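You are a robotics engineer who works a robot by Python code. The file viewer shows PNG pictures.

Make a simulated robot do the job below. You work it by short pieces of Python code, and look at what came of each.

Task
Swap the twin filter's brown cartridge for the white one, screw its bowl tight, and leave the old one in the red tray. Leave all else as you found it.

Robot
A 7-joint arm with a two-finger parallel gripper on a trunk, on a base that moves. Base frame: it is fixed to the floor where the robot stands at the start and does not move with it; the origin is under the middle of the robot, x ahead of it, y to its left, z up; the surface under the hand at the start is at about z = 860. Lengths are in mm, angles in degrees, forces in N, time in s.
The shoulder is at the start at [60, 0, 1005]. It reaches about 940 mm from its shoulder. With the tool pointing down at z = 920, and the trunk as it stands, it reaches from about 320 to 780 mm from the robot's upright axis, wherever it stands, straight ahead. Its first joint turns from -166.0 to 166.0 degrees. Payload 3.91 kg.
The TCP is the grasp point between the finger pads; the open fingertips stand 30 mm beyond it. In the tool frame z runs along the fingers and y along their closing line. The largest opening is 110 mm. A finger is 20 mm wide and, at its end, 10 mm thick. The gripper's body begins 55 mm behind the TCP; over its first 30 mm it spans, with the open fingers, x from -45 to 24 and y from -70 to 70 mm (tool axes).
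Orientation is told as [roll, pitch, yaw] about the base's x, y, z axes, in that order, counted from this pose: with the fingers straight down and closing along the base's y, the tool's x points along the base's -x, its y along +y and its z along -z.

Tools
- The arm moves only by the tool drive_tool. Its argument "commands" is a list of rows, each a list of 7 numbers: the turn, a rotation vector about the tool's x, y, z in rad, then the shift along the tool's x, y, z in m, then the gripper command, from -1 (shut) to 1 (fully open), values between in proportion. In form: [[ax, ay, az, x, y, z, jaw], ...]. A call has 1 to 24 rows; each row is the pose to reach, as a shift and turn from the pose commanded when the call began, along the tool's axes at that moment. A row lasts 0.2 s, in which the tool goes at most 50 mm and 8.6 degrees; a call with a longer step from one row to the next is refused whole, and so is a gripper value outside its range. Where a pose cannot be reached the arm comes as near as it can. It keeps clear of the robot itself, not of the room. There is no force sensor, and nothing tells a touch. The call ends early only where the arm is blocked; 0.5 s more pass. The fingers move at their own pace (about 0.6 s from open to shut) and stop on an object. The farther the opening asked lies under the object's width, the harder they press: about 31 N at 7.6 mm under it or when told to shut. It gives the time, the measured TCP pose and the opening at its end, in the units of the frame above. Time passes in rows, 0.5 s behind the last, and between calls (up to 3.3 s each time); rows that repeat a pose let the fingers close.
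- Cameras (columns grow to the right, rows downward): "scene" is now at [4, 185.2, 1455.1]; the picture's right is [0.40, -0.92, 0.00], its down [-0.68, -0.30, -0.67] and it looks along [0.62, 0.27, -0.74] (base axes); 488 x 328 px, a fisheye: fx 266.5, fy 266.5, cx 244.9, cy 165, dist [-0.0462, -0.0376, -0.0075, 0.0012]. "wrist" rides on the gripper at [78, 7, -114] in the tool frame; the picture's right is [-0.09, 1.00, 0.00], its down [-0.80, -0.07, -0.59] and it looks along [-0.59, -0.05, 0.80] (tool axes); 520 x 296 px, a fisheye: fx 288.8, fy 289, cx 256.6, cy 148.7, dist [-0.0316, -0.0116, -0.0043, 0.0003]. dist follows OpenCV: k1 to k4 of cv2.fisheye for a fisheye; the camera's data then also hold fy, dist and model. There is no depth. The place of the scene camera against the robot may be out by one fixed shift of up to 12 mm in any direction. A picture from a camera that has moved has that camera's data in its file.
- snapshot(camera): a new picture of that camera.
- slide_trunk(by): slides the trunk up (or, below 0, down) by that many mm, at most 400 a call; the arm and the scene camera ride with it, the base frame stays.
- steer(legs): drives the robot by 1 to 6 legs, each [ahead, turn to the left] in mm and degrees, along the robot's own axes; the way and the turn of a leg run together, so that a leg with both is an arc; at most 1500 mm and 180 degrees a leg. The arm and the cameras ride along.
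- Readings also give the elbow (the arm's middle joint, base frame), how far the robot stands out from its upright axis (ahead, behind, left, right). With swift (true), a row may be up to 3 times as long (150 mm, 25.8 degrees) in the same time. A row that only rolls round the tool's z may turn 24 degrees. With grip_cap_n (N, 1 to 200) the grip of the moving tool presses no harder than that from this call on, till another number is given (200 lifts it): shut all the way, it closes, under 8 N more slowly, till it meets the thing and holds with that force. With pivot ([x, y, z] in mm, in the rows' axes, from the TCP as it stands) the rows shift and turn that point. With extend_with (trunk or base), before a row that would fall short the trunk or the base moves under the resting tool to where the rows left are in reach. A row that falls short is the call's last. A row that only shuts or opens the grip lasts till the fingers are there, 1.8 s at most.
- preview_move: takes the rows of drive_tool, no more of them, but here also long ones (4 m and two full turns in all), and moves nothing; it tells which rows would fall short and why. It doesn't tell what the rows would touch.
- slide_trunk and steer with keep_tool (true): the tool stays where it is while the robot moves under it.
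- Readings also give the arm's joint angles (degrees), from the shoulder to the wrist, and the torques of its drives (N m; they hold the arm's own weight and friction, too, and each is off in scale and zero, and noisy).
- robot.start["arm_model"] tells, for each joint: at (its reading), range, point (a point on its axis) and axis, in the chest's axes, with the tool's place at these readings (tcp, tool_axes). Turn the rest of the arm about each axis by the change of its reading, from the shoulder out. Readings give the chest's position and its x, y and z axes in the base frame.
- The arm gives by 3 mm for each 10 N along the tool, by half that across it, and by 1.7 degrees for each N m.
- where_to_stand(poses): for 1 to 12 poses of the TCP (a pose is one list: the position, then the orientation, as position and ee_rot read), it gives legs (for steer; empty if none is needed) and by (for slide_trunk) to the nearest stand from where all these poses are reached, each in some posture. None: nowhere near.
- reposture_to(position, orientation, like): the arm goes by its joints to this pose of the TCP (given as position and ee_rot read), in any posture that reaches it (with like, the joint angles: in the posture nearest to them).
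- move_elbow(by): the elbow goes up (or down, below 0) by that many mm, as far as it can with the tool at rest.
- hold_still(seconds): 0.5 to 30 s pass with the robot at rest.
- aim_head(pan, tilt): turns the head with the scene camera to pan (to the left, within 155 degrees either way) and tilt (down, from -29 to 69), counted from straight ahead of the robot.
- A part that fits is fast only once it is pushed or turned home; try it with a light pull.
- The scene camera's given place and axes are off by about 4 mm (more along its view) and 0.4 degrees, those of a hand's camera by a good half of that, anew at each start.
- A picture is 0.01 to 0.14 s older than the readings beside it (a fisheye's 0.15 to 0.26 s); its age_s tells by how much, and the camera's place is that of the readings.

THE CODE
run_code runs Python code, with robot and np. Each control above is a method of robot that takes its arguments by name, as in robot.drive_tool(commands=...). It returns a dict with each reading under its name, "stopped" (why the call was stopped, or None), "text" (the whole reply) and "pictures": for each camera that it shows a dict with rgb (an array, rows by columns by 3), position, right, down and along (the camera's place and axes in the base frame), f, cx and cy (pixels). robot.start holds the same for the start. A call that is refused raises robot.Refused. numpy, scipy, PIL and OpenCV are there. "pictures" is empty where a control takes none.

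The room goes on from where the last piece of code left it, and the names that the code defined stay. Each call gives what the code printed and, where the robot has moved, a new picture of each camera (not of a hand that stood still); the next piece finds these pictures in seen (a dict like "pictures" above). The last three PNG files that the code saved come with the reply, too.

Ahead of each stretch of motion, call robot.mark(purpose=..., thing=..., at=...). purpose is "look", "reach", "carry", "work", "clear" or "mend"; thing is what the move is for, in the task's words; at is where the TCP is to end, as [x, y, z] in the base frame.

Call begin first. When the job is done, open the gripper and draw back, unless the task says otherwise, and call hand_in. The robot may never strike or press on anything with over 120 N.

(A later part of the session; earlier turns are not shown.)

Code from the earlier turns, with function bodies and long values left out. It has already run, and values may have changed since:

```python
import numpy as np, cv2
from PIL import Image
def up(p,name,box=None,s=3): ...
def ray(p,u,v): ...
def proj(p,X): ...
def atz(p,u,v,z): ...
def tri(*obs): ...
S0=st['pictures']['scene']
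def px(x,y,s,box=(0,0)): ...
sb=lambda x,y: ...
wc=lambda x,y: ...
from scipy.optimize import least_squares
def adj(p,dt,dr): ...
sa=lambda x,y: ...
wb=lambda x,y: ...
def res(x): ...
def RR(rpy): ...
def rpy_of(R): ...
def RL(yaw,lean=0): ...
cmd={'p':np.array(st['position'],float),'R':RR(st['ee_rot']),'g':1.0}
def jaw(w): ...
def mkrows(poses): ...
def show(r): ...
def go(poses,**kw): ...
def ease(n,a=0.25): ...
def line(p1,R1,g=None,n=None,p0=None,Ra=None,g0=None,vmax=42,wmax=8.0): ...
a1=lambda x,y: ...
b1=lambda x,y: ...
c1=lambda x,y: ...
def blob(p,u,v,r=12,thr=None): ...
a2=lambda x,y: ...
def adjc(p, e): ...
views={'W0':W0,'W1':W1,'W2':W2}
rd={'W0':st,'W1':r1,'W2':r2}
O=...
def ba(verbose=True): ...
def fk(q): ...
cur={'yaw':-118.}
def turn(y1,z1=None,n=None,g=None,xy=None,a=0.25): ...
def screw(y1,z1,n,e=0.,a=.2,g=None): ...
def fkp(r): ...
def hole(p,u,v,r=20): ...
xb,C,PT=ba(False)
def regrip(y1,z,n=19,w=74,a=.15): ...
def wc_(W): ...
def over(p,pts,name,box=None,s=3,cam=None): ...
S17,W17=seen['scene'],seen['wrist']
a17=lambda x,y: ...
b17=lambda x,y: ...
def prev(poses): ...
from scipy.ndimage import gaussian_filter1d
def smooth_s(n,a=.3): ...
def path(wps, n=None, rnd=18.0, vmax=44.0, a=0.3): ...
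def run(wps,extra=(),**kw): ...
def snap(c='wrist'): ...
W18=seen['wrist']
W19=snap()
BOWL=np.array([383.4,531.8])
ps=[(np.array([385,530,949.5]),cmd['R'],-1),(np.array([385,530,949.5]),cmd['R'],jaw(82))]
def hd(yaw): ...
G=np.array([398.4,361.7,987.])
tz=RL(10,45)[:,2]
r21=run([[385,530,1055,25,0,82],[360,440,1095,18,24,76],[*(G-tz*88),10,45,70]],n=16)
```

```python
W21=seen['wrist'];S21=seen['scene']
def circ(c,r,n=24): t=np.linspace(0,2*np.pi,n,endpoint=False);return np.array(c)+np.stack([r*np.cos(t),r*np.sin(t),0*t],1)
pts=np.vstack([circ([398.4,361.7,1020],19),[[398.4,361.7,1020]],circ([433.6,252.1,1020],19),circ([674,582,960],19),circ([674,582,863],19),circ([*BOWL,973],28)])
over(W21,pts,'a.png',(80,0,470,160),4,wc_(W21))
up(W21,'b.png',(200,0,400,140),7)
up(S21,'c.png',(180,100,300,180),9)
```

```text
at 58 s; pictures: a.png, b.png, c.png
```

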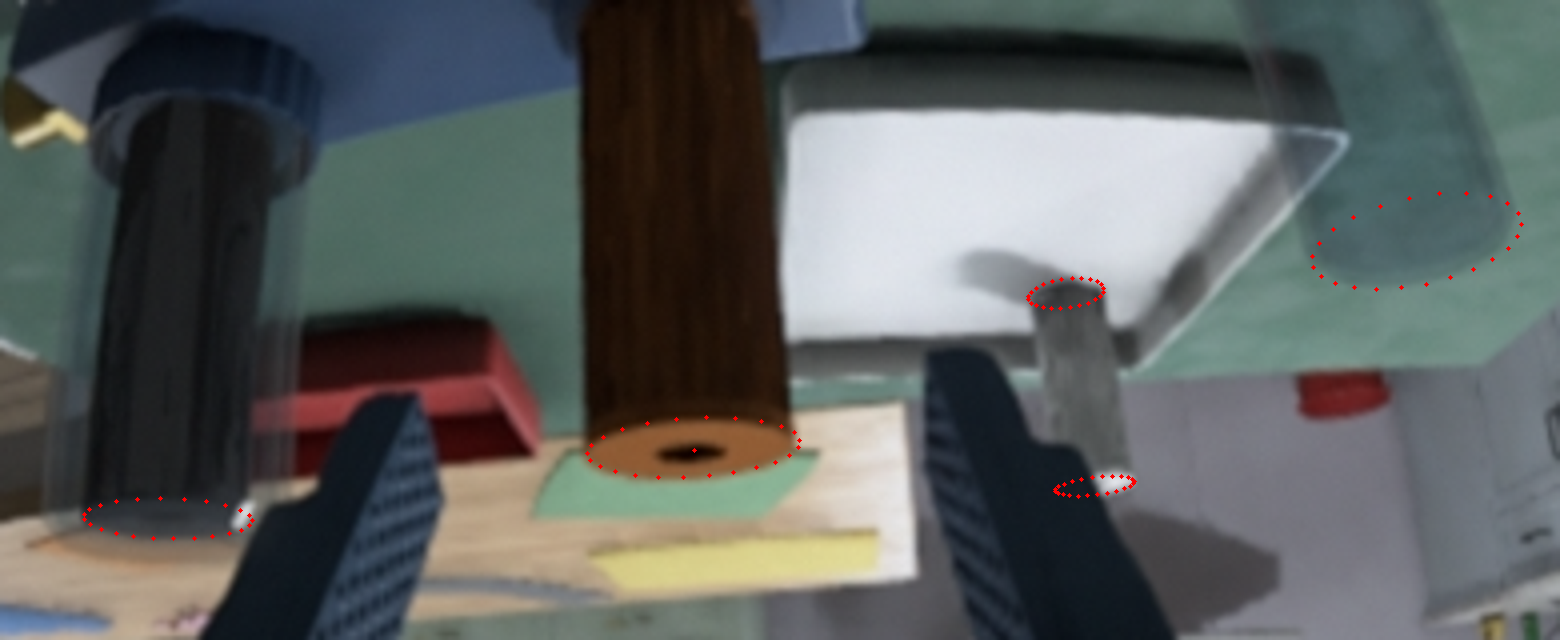

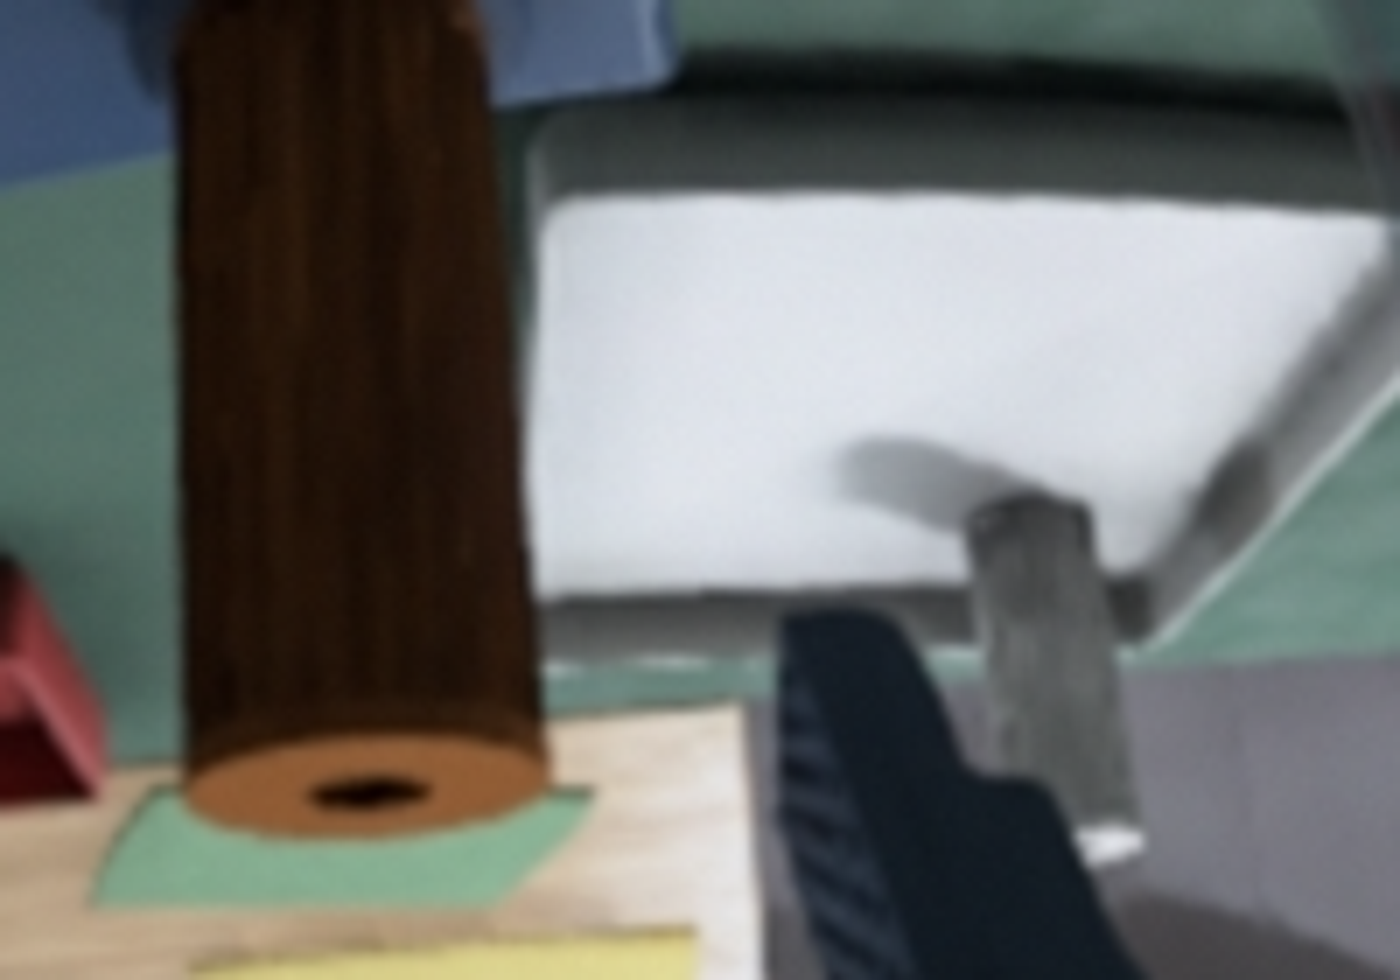

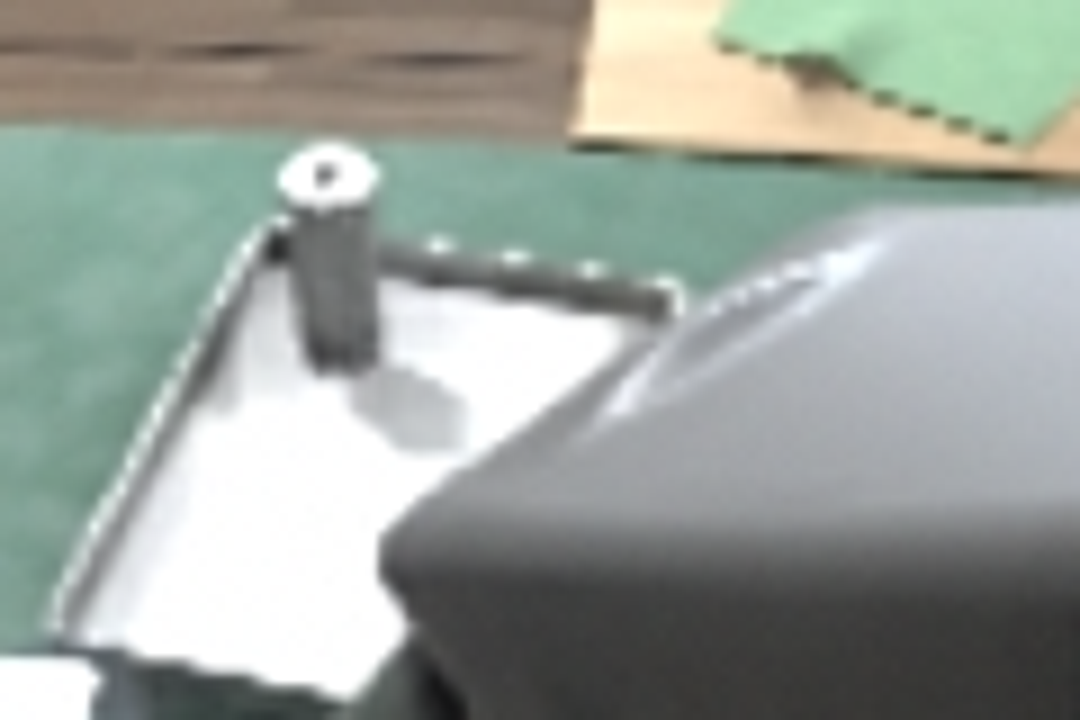

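```python
r22=run([[*G,10,45,58]],n=6,extra=[-1]);W22=snap()
over(W22,np.vstack([circ([398.4,361.7,1020],18.5),circ([398.4,361.7,924],18.5)]),'a.png',(140,0,380,190),5,wc_(W22))
```

```text
t 60.8 pos [398.3, 362.4, 986.4] rot [-0.3, -44.8, 9.9] w 36.7 stopped None
  err [-0.1  0.7 -0.6] rerr [-0.2  0.2 -0.3] q [-70.0, 28.1, -11.4, 127.6, -101.1, 29.0, 146.1] tau [-1.45, -15.78, 0.33, -5.44, -0.27, 0.06, 0.14] elbow [139.7, 196.9, 1433.0]
  fk [396.3 363.2 986.8] rows 7
at 61 s; pictures: scene, wrist, a.png
```

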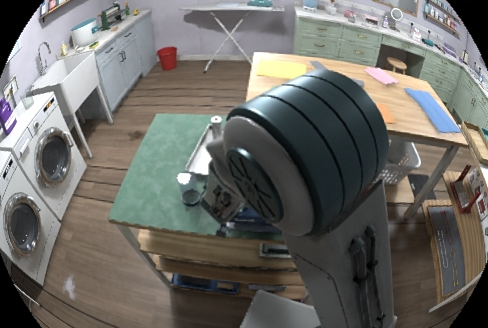

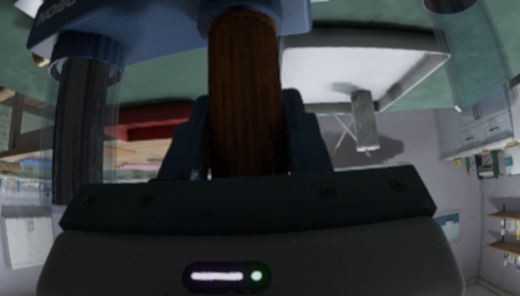

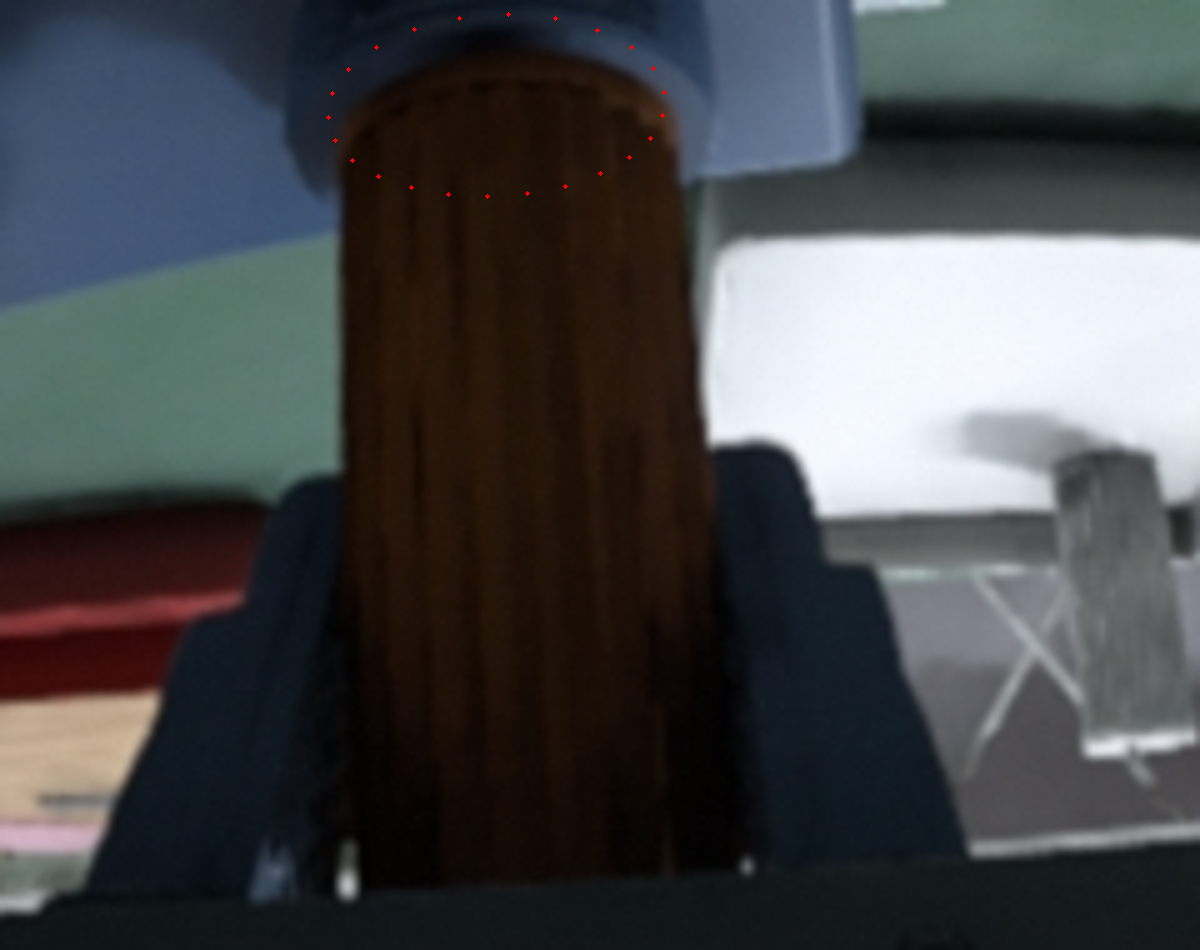

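```python
robot.mark(purpose='work',thing='brown cartridge: pull off its seat',at=[398.4,361.7,1019])
r23=run([[398.4,361.7,1019,10,45]],n=7);W23=snap()
up(W23,'a.png',(160,0,340,130),8)
```

```text
t 62.5 pos [397.3, 363.6, 1020.0] rot [0.0, -44.9, 9.8] w 36.7 stopped None
  err [-1.1  1.9  1. ] rerr [-0.   0.1 -0.2] q [-70.1, 23.6, -11.4, 127.1, -92.8, 28.8, 136.0] tau [0.16, -14.86, -0.8, -5.65, -0.16, 0.56, 0.01] elbow [129.1, 172.1, 1450.9]
  fk [ 395.5  364.  1018.4] rows 7
at 63 s; pictures: scene, wrist, a.png
```

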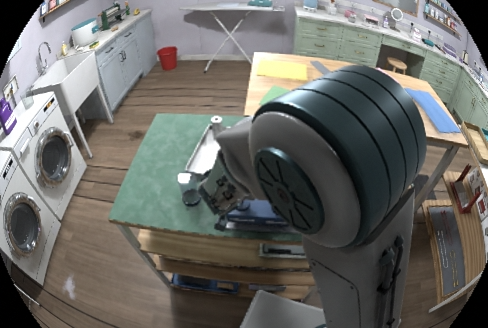

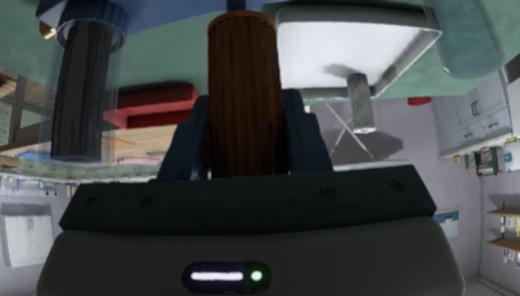

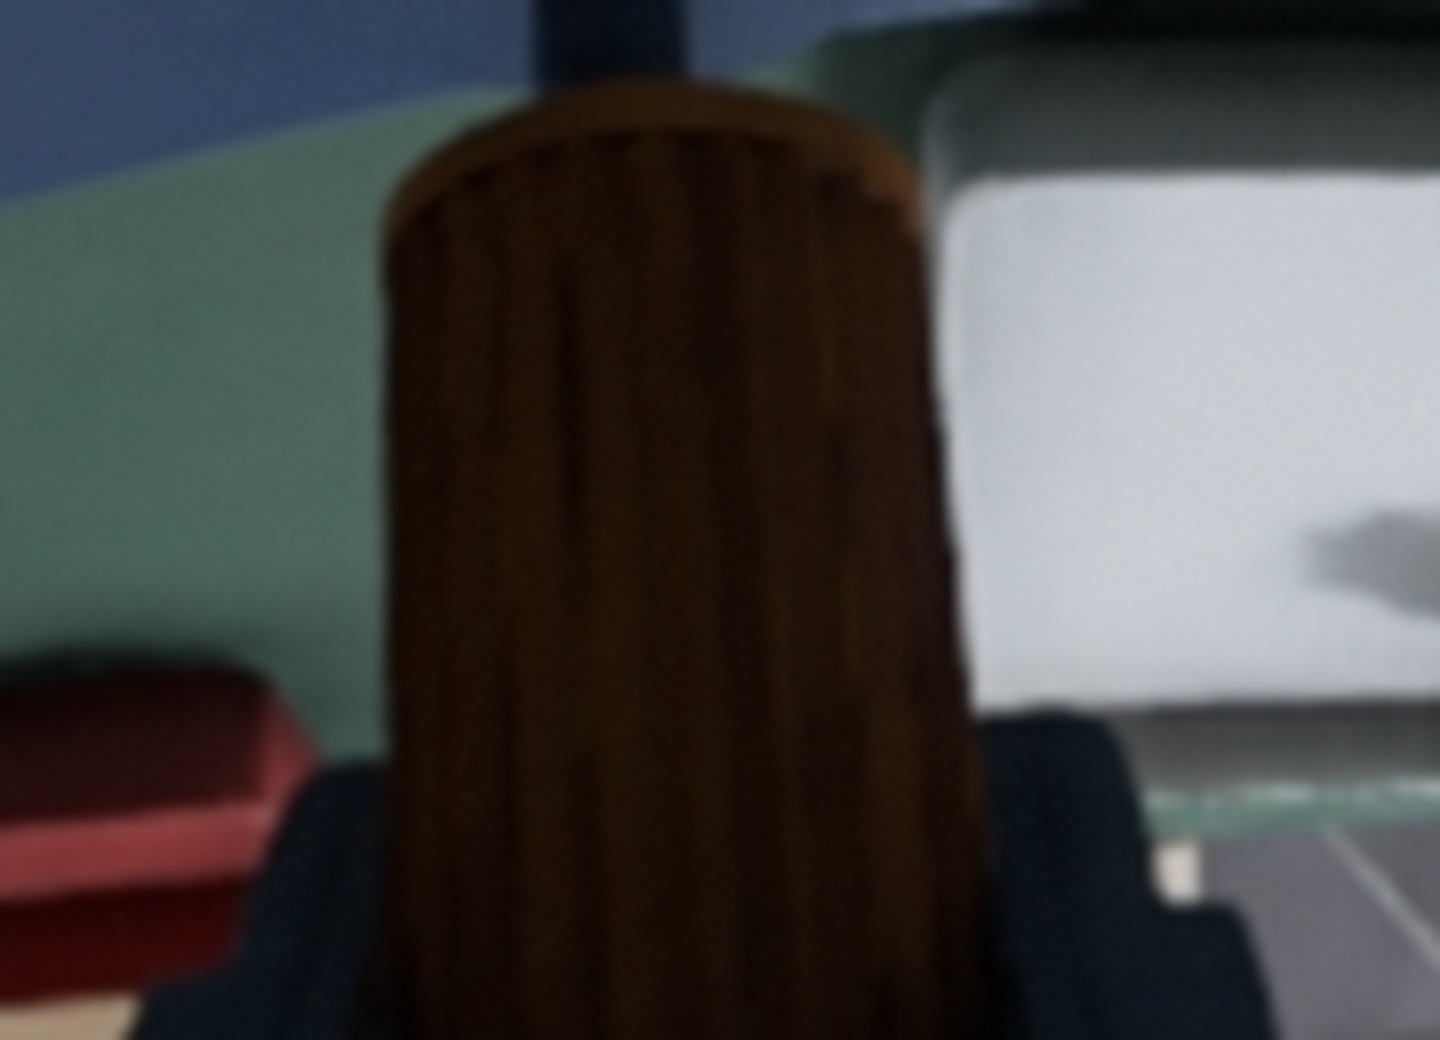

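```python
Sc=adj(S0,xb[:3],xb[3:6])
cs=np.array([atz(Sc,*c1(a,b),895) for a,b in [(858,305),(1250,388),(1238,215),(888,152)]]);print(cs.round(0),cs.mean(0))
RT=np.array([783.,221.])
robot.mark(purpose='carry',thing='brown cartridge to the red tray',at=[783,221,920])
r24=run([[398.4,361.7,1082,10,45],[660,275,1082,14,45],[783,221,1000,15,45],[783,221,932,15,45]],n=20,rnd=16);W24=snap();S24=snap('scene')
up(W24,'a.png',(80,0,440,190),4);up(S24,'b.png',(170,100,370,250),7)
```

```text
[[703. 308. 895.]
 [727. 114. 895.]
 [874. 136. 895.]
 [839. 328. 895.]] [785.84918368 221.63982132 895.        ]
t 66.9 pos [780.1, 223.6, 931.1] rot [0.0, -45.2, 14.9] w 36.7 stopped None
  err [-2.9  2.6 -0.9] rerr [ 0.1 -0.2 -0.1] q [-20.3, 55.9, -4.2, 79.4, -56.4, -0.3, 61.0] tau [0.4, -25.12, -0.14, -7.1, -0.01, -0.41, 0.02] elbow [376.1, 113.5, 1297.9]
  fk [779.4 222.7 930.3] rows 20
at 67 s; pictures: scene, wrist, a.png, b.png
```

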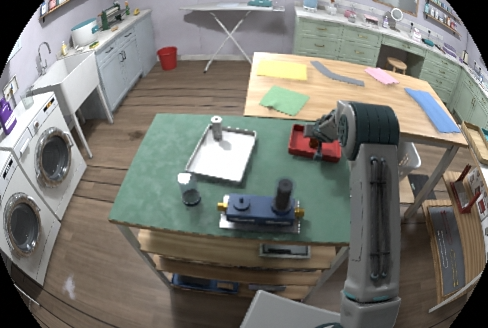

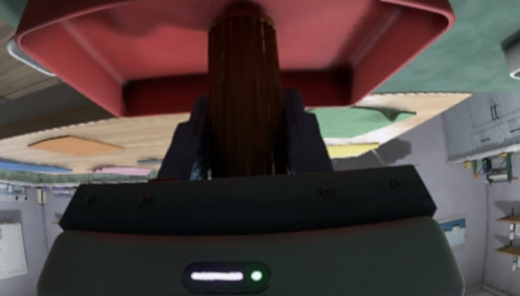

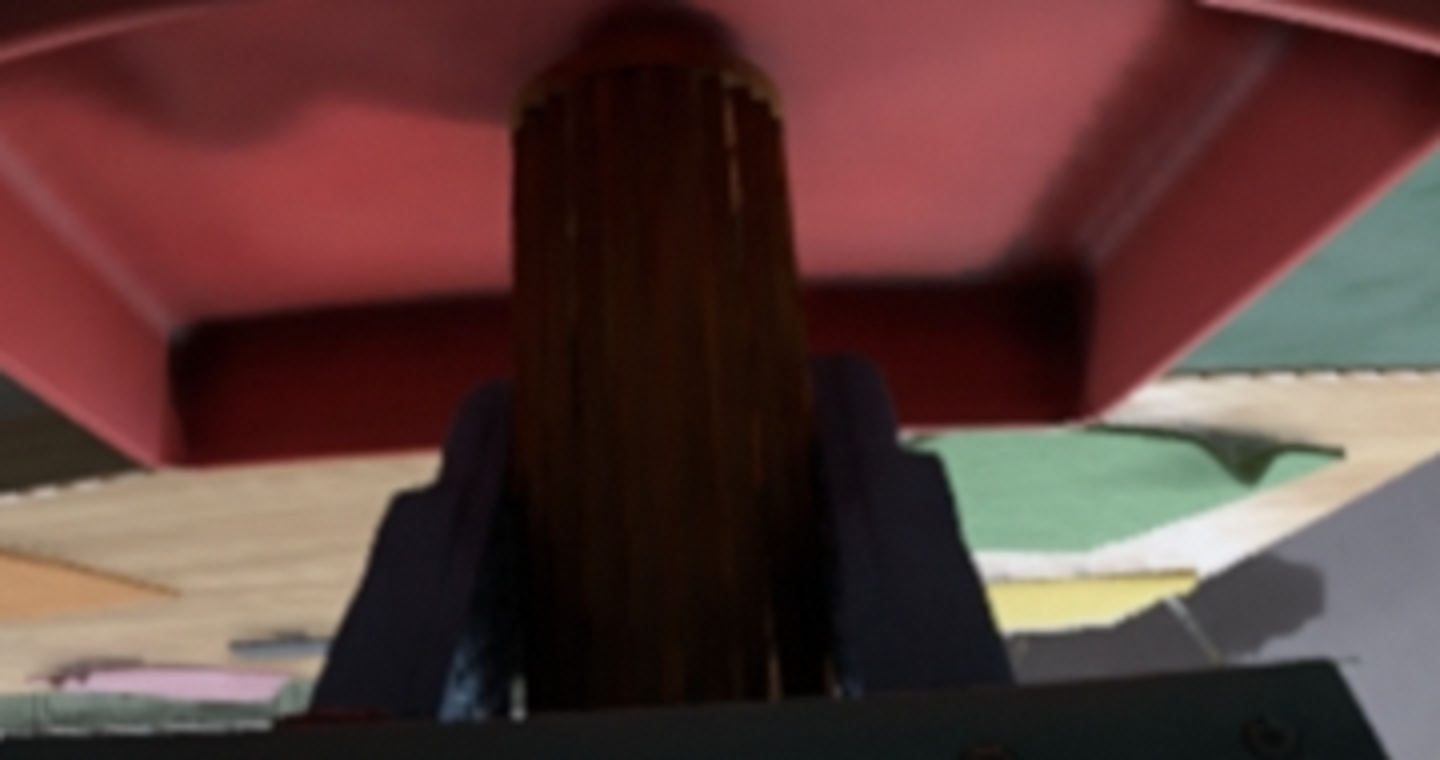

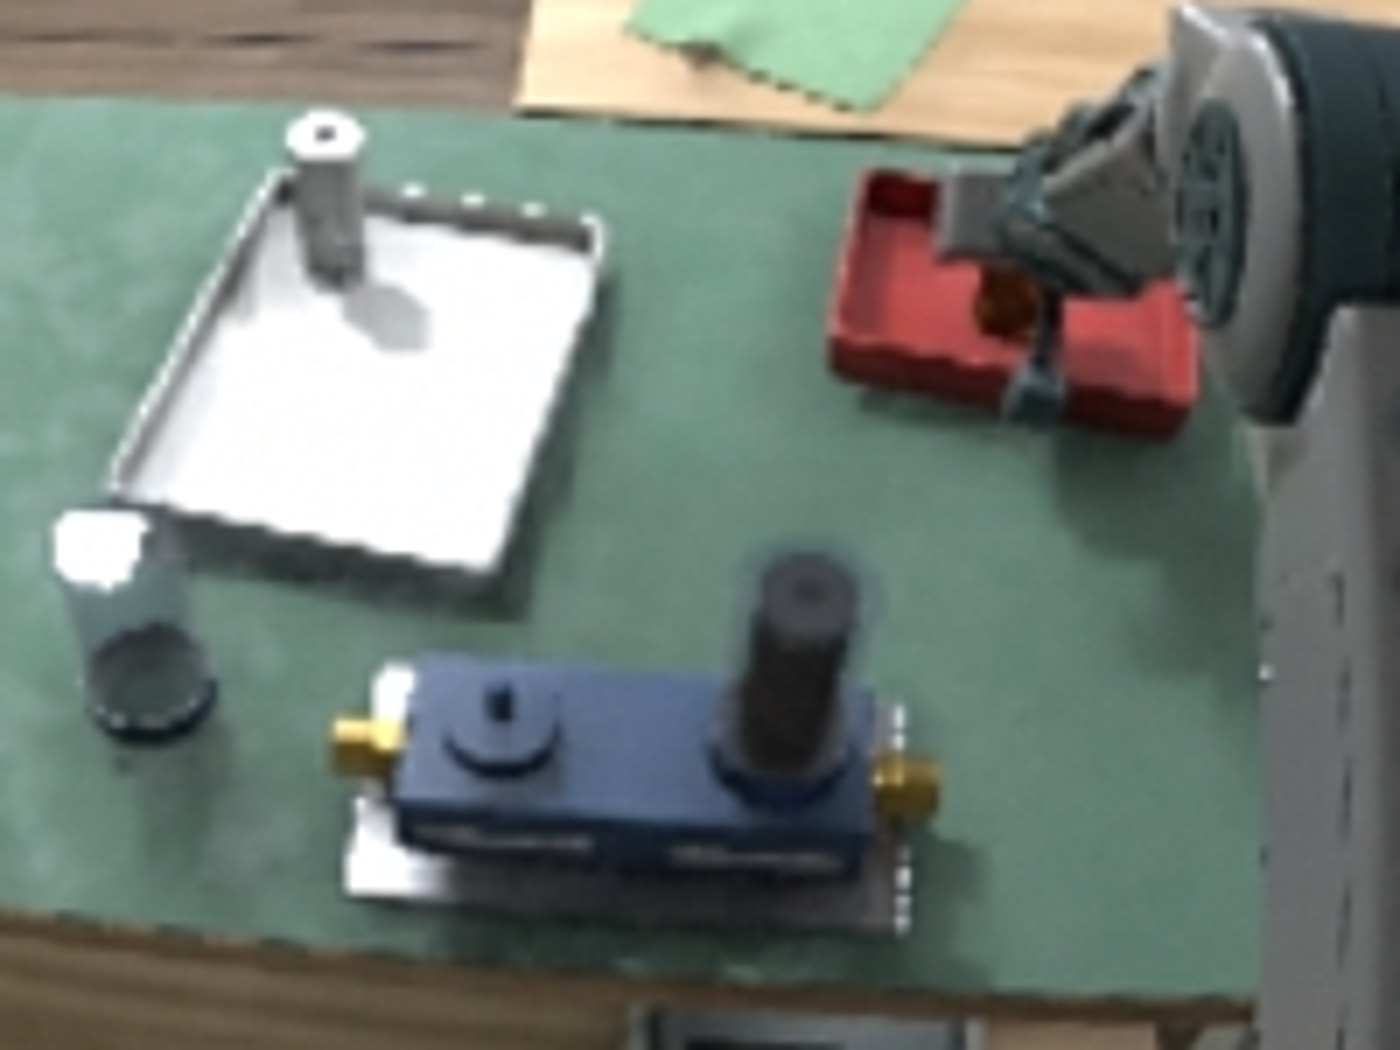

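```python
r25=run([[783,221,921,15,45]],n=4);W25=snap();print(W24['position'],W25['position'])
up(W25,'a.png',(160,0,340,130),6)
```

```text
t 67.9 pos [781.8, 222.6, 926.3] rot [0.1, -45.4, 14.9] w 36.7 stopped None
  err [-1.2  1.6  5.3] rerr [ 0.2 -0.4 -0. ] q [-21.1, 56.8, -5.7, 79.0, -55.6, -1.5, 61.2] tau [-0.76, -19.6, -0.42, -4.24, 0.06, -0.18, 0.13] elbow [379.6, 118.0, 1292.5]
  fk [782.  221.3 925.1] rows 4
[646.8 195.4 957.6] [648.1 194.7 950.2]
at 68 s; pictures: scene, wrist, a.png
```

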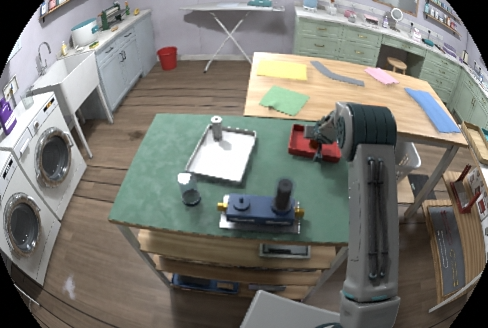

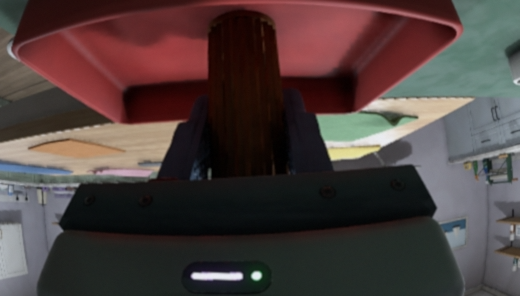

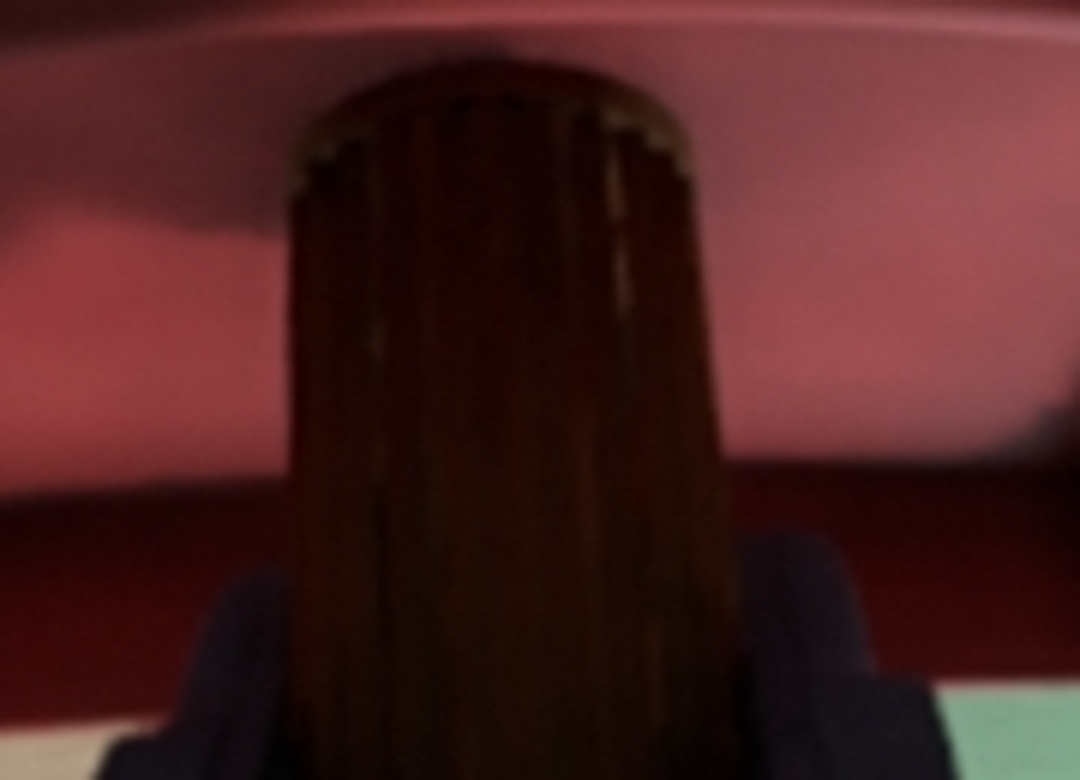

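```python
robot.mark(purpose='clear',thing='brown cartridge',at=[720,205,990])
p=np.array([783.5,220.5,925.]);r26=go([(p,cmd['R'],-1),(p,cmd['R'],jaw(66))])
GW=np.array([674,582,926.]);tzr=RL(15,45)[:,2];tzw=RL(43,45)[:,2]
robot.mark(purpose='reach',thing='white cartridge',at=GW.tolist())
r27=run([[*(p-tzr*105),15,45,70],[665,380,1008,29,45,72],[*(GW-tzw*90),43,45,72]],n=17,rnd=14);W27=snap();S27=snap('scene')
over(W27,np.vstack([circ([674,582,959],18.5),circ([674,582,868],18.5),[[674,582,959]]]),'a.png',(150,0,350,150),7,wc_(W27))
up(S27,'b.png',(170,100,370,250),7)
```

```text
t 68.5 pos [781.1, 221.5, 925.1] rot [0.1, -45.3, 14.9] w 65.8 stopped None
  err [-2.4  1.   0.1] rerr [ 0.1 -0.3 -0. ] q [-20.8, 56.7, -5.4, 79.1, -55.7, -1.4, 61.0] tau [-0.65, -23.93, -0.75, -7.16, 0.16, -0.5, 0.12] elbow [376.6, 120.1, 1293.4]
t 72.3 pos [626.2, 539.5, 988.6] rot [0.2, -44.8, 42.8] w 71.7 stopped None
  err [-1.3  0.9 -1. ] rerr [-0.   0.2 -0.1] q [-33.0, 55.6, 19.4, 71.4, -55.6, 14.6, 44.4] tau [-0.02, -24.98, 2.4, -7.29, -0.18, -0.7, 0.14] elbow [334.5, 189.9, 1299.3]
  fk [625.4 539.7 990.2] rows 17
at 72 s; pictures: scene, wrist, a.png, b.png
```

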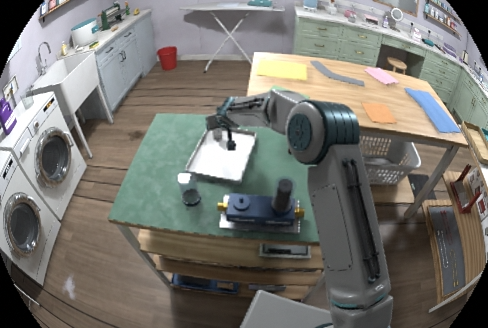

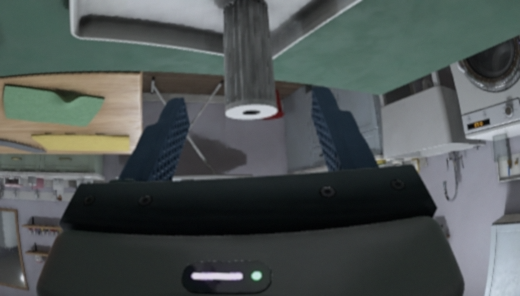

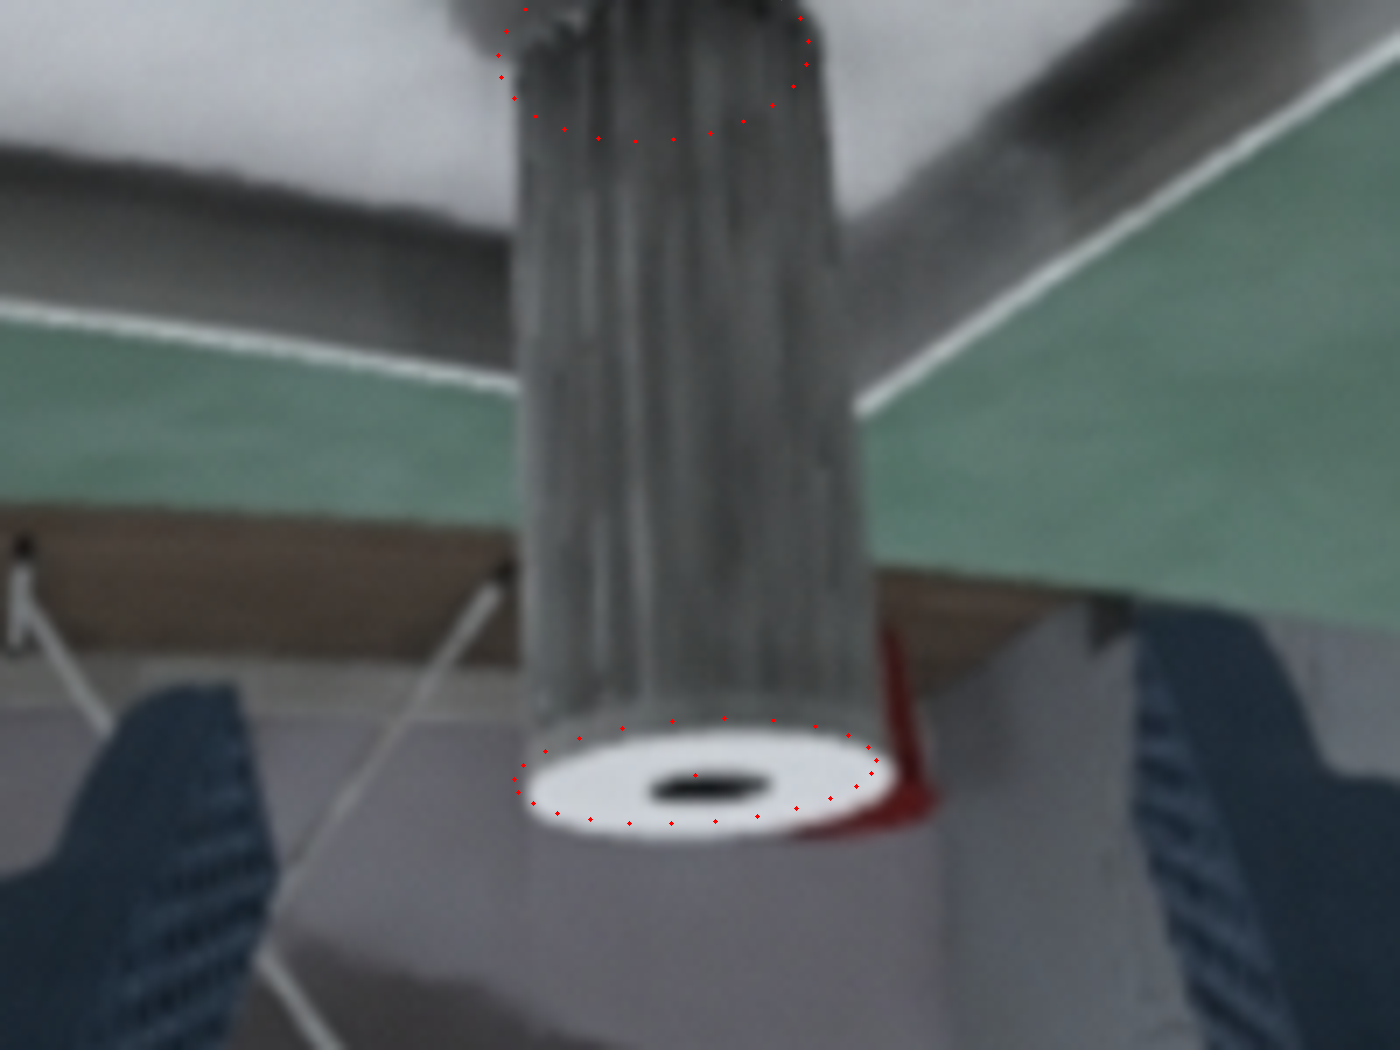

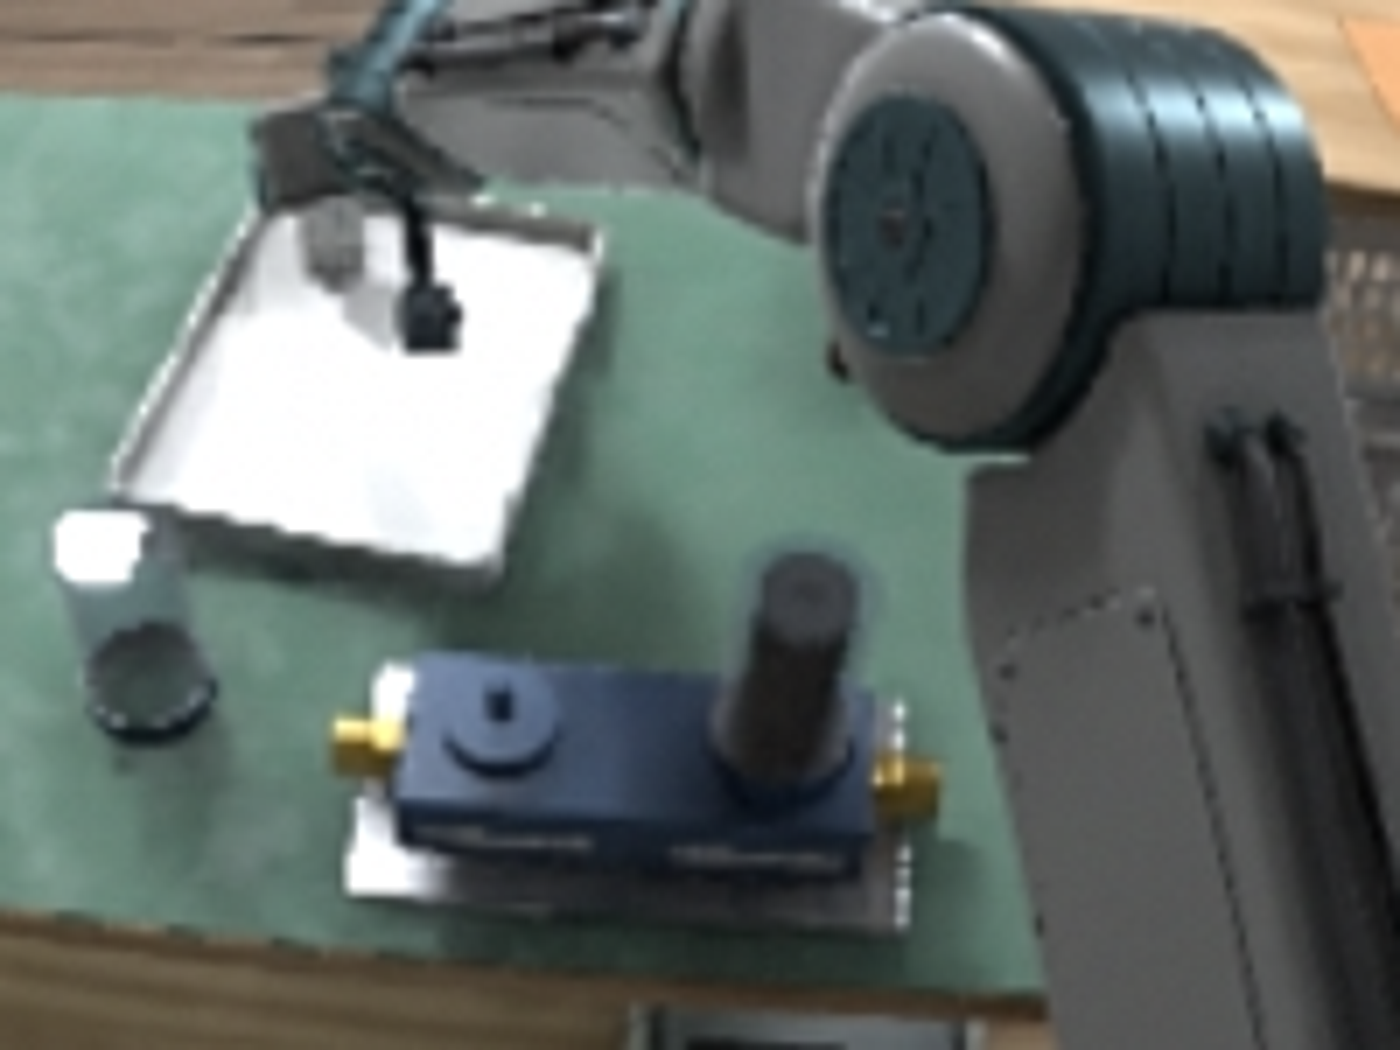

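```python
views.update(W21=W21,W27=W27,W17=W17,W22=W22);rd.update(W21=r21,W27=r27)
O['brown']['W21']=px(368,793,7,(200,0));O['white']['W27']=px(710,787,7,(150,0));O['brown']['W17']=a17(481,335)
O['white']['W22']=px(1140,744,5,(140,0))
O['black']['W21']=px(168,518,4,(80,0))
xb,C,PT=ba(False)
for n,W,uv,tcp,yaw in(('brown',W21,O['brown']['W21'],r21,10),('white',W27,O['white']['W27'],r27,43)):
    print(n,np.array(tcp['position']),RR(tcp['ee_rot']).T@(PT[n]-tcp['position']))
```

```text
scene [ 0.84 -2.82 -5.76  0.08 -0.05 -0.38] hand [ 3.66  2.6  -0.22  0.01  0.39 -0.24] [0.37 0.6  0.75 0.13 0.11 0.1 ] [-0.43 -0.78] cost 80.6 dof 68
brown [ 398.3  361.7 1021. ] [0.3 0.2 0.7]
black [ 434.4  252.  1020.5] [0.5 0.5 0.8]
white [671.5 581.2 961.1] [1.9 1.6 1. ]
pFL [325.1 401.8 870.7] [0.8 0.7 1.5]
pFR [396.6 177.  870.8] [1.  1.1 1.5]
pBR [506.7 212.2 870.9] [0.9 1.  1.6]
bFL [352.1 389.3 912.7] [0.6 0.6 1.4]
bFR [409.1 203.9 912.6] [1.  1.  1.5]
tFR [437.  -24.  861.3] [2.7 3.2 4.2]
brown [ 336.9  350.9 1048.5] [-2.48680397e+01  4.92191347e-03  6.34212492e+01]
white [626.2 539.5 988.6] [-24.31923057  -0.37647286  62.91109573]
at 72 s; pictures: none, as the robot has not moved
```

```python
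GW=np.array([673.3,580.5,927.0])
r28=run([[*GW,43,45,58]],n=6,extra=[-1]);W28=snap()
im=np.hstack([np.array(Image.fromarray(W['rgb']).crop((180,0,310,190)).resize((650,950),Image.BICUBIC)) for W in (W22,W28)]);Image.fromarray(im).save('a.png')
```

```text
t 74.4 pos [671.5, 580.9, 928.8] rot [-0.2, -45.2, 42.9] w 35.4 stopped None
  err [-1.8  0.4  1.8] rerr [ 0.  -0.2 -0.2] q [-33.0, 73.8, 29.0, 46.7, -55.7, 22.6, 32.4] tau [-0.56, -26.41, 3.24, -6.93, -0.16, -0.75, 0.13] elbow [365.7, 219.3, 1191.6]
  fk [672.8 582.6 929.6] rows 7
at 74 s; pictures: scene, wrist, a.png
```

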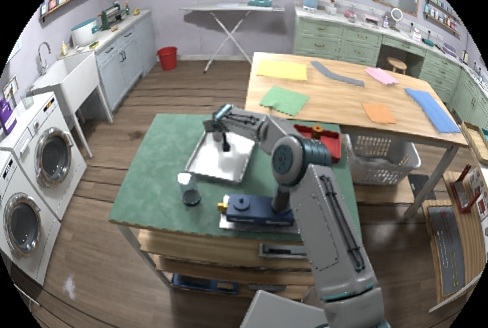

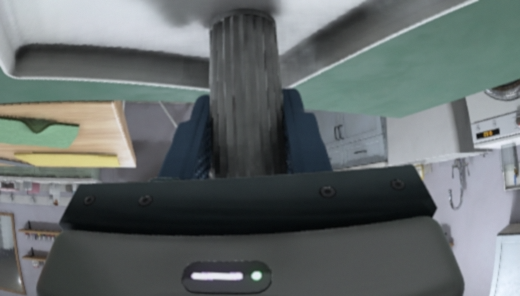

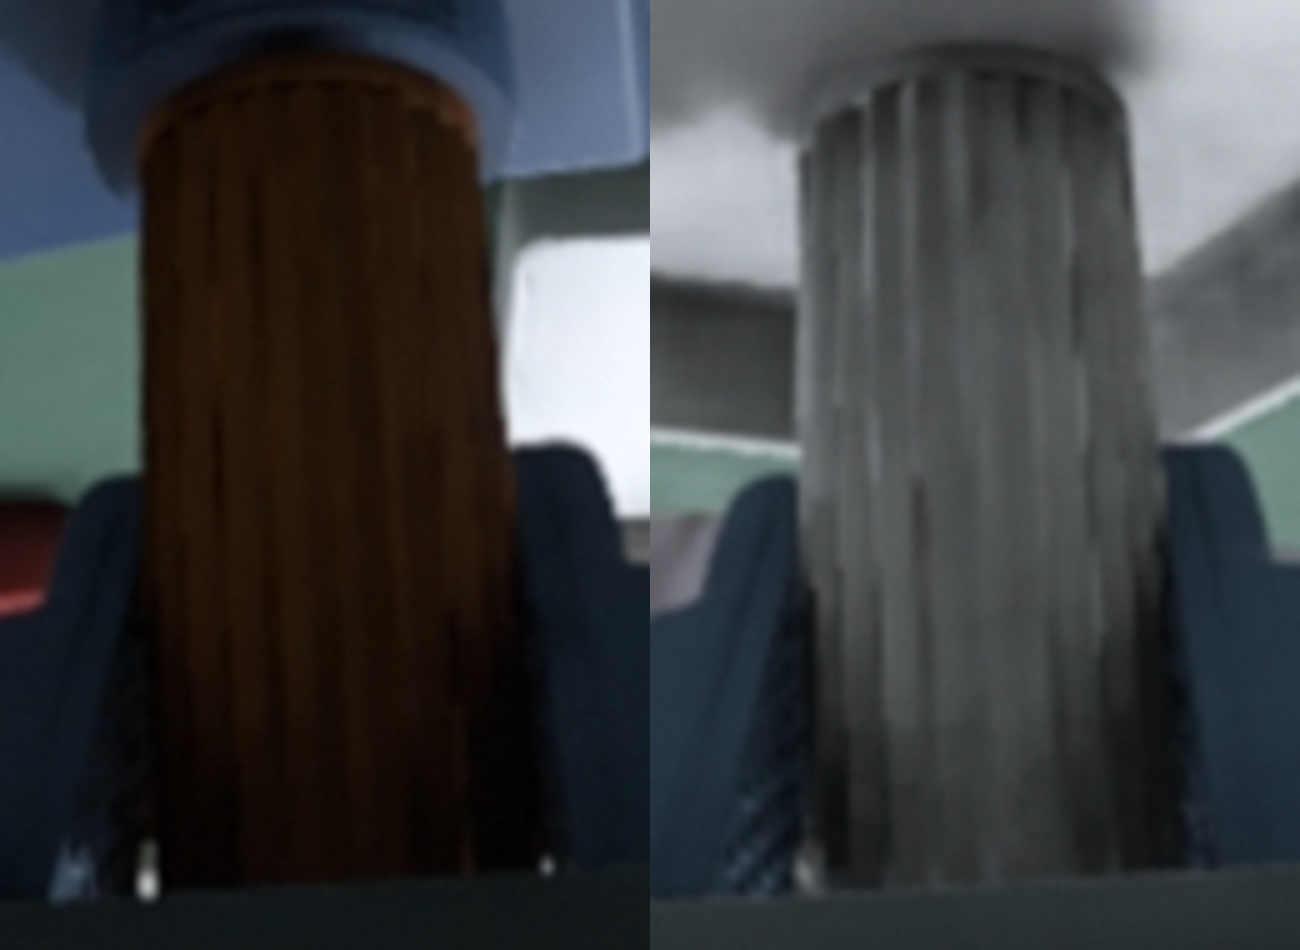

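```python
robot.mark(purpose='carry',thing='white cartridge onto the spigot',at=[398.4,361.7,988])
r29=run([[668,576,1010,42,45],[560,490,1062,29,45],[420,378,1062,12,45],[399.5,360.5,1050,10,45],[399.5,360.5,1020,10,45]],n=20,rnd=12);W29=snap()
im=np.hstack([np.array(Image.fromarray(W['rgb']).crop((195,0,295,70)).resize((700,490),Image.BICUBIC)) for W in (W23,W29)]);Image.fromarray(im).save('a.png')
print(W22['position'],W23['position'],W29['position'])
```

```text
t 78.8 pos [397.3, 361.0, 1018.9] rot [0.1, -45.0, 9.9] w 35.8 stopped None
  err [-2.2  0.5 -1.1] rerr [ 0.1  0.  -0. ] q [-69.1, 23.3, -10.6, 127.5, -94.2, 29.0, 136.8] tau [-0.2, -14.72, -0.51, -5.93, -0.16, 0.56, 0.04] elbow [129.3, 168.5, 1446.3]
  fk [ 397.1  361.3 1019.2] rows 20
[ 263.7  347.4 1013. ] [ 261.7  348.3 1045.3] [ 262.8  344.6 1044.4]
at 79 s; pictures: scene, wrist, a.png
```

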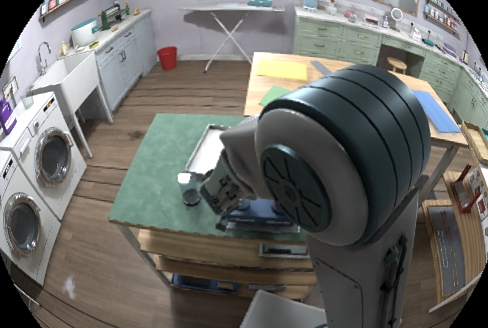

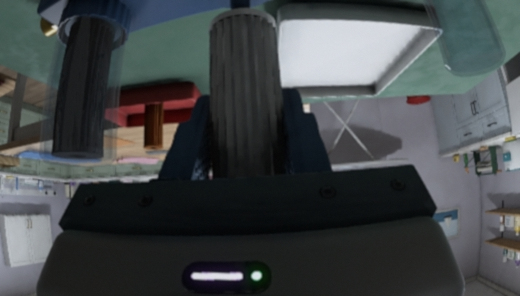

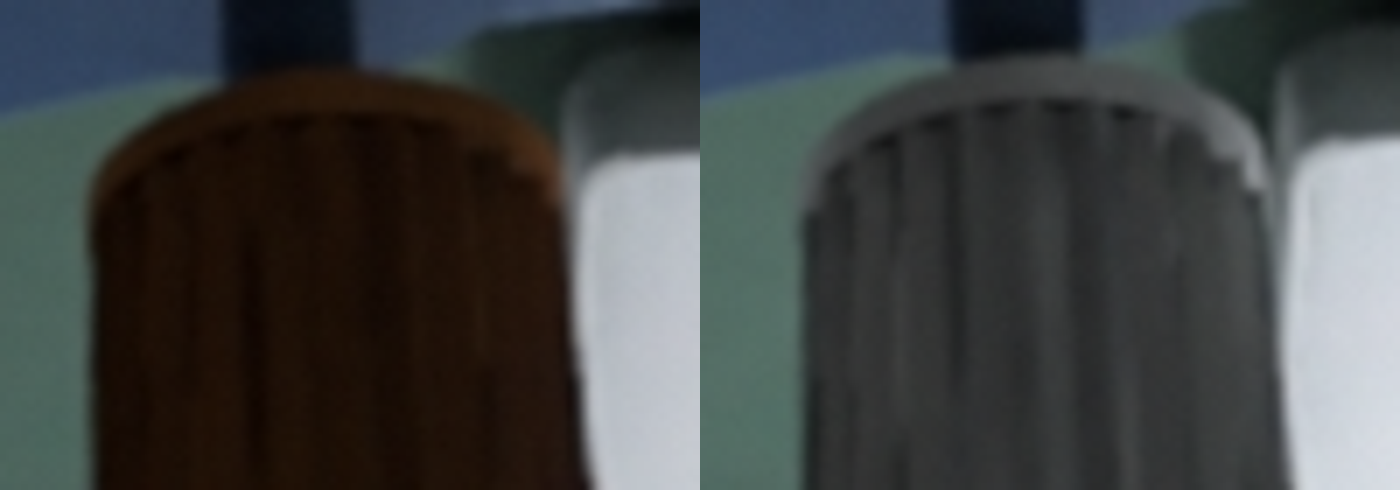

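```python
from scipy.ndimage import map_coordinates
def avgsnap(n=6):
    P=[snap() for i in range(n)];q=dict(P[0]);q['rgb']=np.mean([p['rgb'].astype(float) for p in P],0);return q
W29a=avgsnap()
def fitfoot(W,c0,yaw,rad=18.5,span=(-100,100),fixz=None):
    cam=wc_(W);im=np.sqrt(W['rgb'].astype(float));c=np.array(c0,float)
    th=np.radians(yaw+180+np.linspace(*span,41))
    def pts(c): return c+rad*np.stack([np.cos(th),np.sin(th),0*th],1)
    for it in range(5):
        uv=proj(cam,pts(c));t=np.gradient(uv,axis=0);nrm=np.stack([t[:,1],-t[:,0]],1);nrm/=np.linalg.norm(nrm,axis=1)[:,None]
        ss=np.arange(-2.5,2.51,.1);E=[];Wt=[]
        for p,n in zip(uv,nrm):
            q=p+ss[:,None]*n;v=np.stack([map_coordinates(im[:,:,k],[q[:,1],q[:,0]],order=3) for k in range(3)],1)
            d=np.linalg.norm(np.gradient(v,axis=0),axis=1);i=np.argmax(d);E.append(q[i]);Wt.append(d[i] if 0<i<len(ss)-1 else 0)
        E=np.array(E);Wt=np.minimum(np.array(Wt)/np.median(Wt),1)
        f=lambda c:np.r_[((proj(cam,pts(c))-E)*nrm).sum(1)*Wt,[0 if fixz is None else (c[2]-fixz)*10]]
        s=least_squares(f,c,loss='soft_l1',f_scale=.3);c=s.x
    return c,np.std(s.fun)
def incam(W,c): 
    cam=wc_(W);return np.array([cam['right'],cam['down'],cam['along']])@(c-cam['position'])
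for n,W,c0,yaw in(('brown seated',W22,[398.4,361.7,929],10),('brown lifted',W23,[396.5,363.5,961],10),('white now',W29a,[398.4,361.5,959.5],10)):
    c,e=fitfoot(W,c0,yaw,span=(-80,80));print(n,c.round(1),round(e,2),incam(W,c).round(1))
c,e=fitfoot(W29a,[398.4,361.5,959.5],10,span=(-80,80))
W29u=dict(W29a);W29u['rgb']=np.clip(W29a['rgb']*1.6,0,255).astype(np.uint8)
over(W29u,np.vstack([circ(c,18.5,40),circ([*c[:2],945],5.6,20)]),'a.png',(195,0,295,70),12,wc_(W29a))
for z in(940,945,950): print(z,atz(wc_(W29),*px(317,20,7,(195,0)),z))
```

```text
brown seated [402.3 363.4 926.1] 0.3 [ -8.5 -67.3 151.2]
brown lifted [395.5 364.2 961.9] 0.43 [ -8.1 -64.5 146.1]
white now [408.2 363.8 950.5] 0.52 [ -7.7 -73.4 159.3]
940 [399.08368443 361.27351628 940.        ]
945 [392.71845303 360.65872663 945.        ]
950 [386.35322162 360.04393697 950.        ]
at 79 s; pictures: a.png
```

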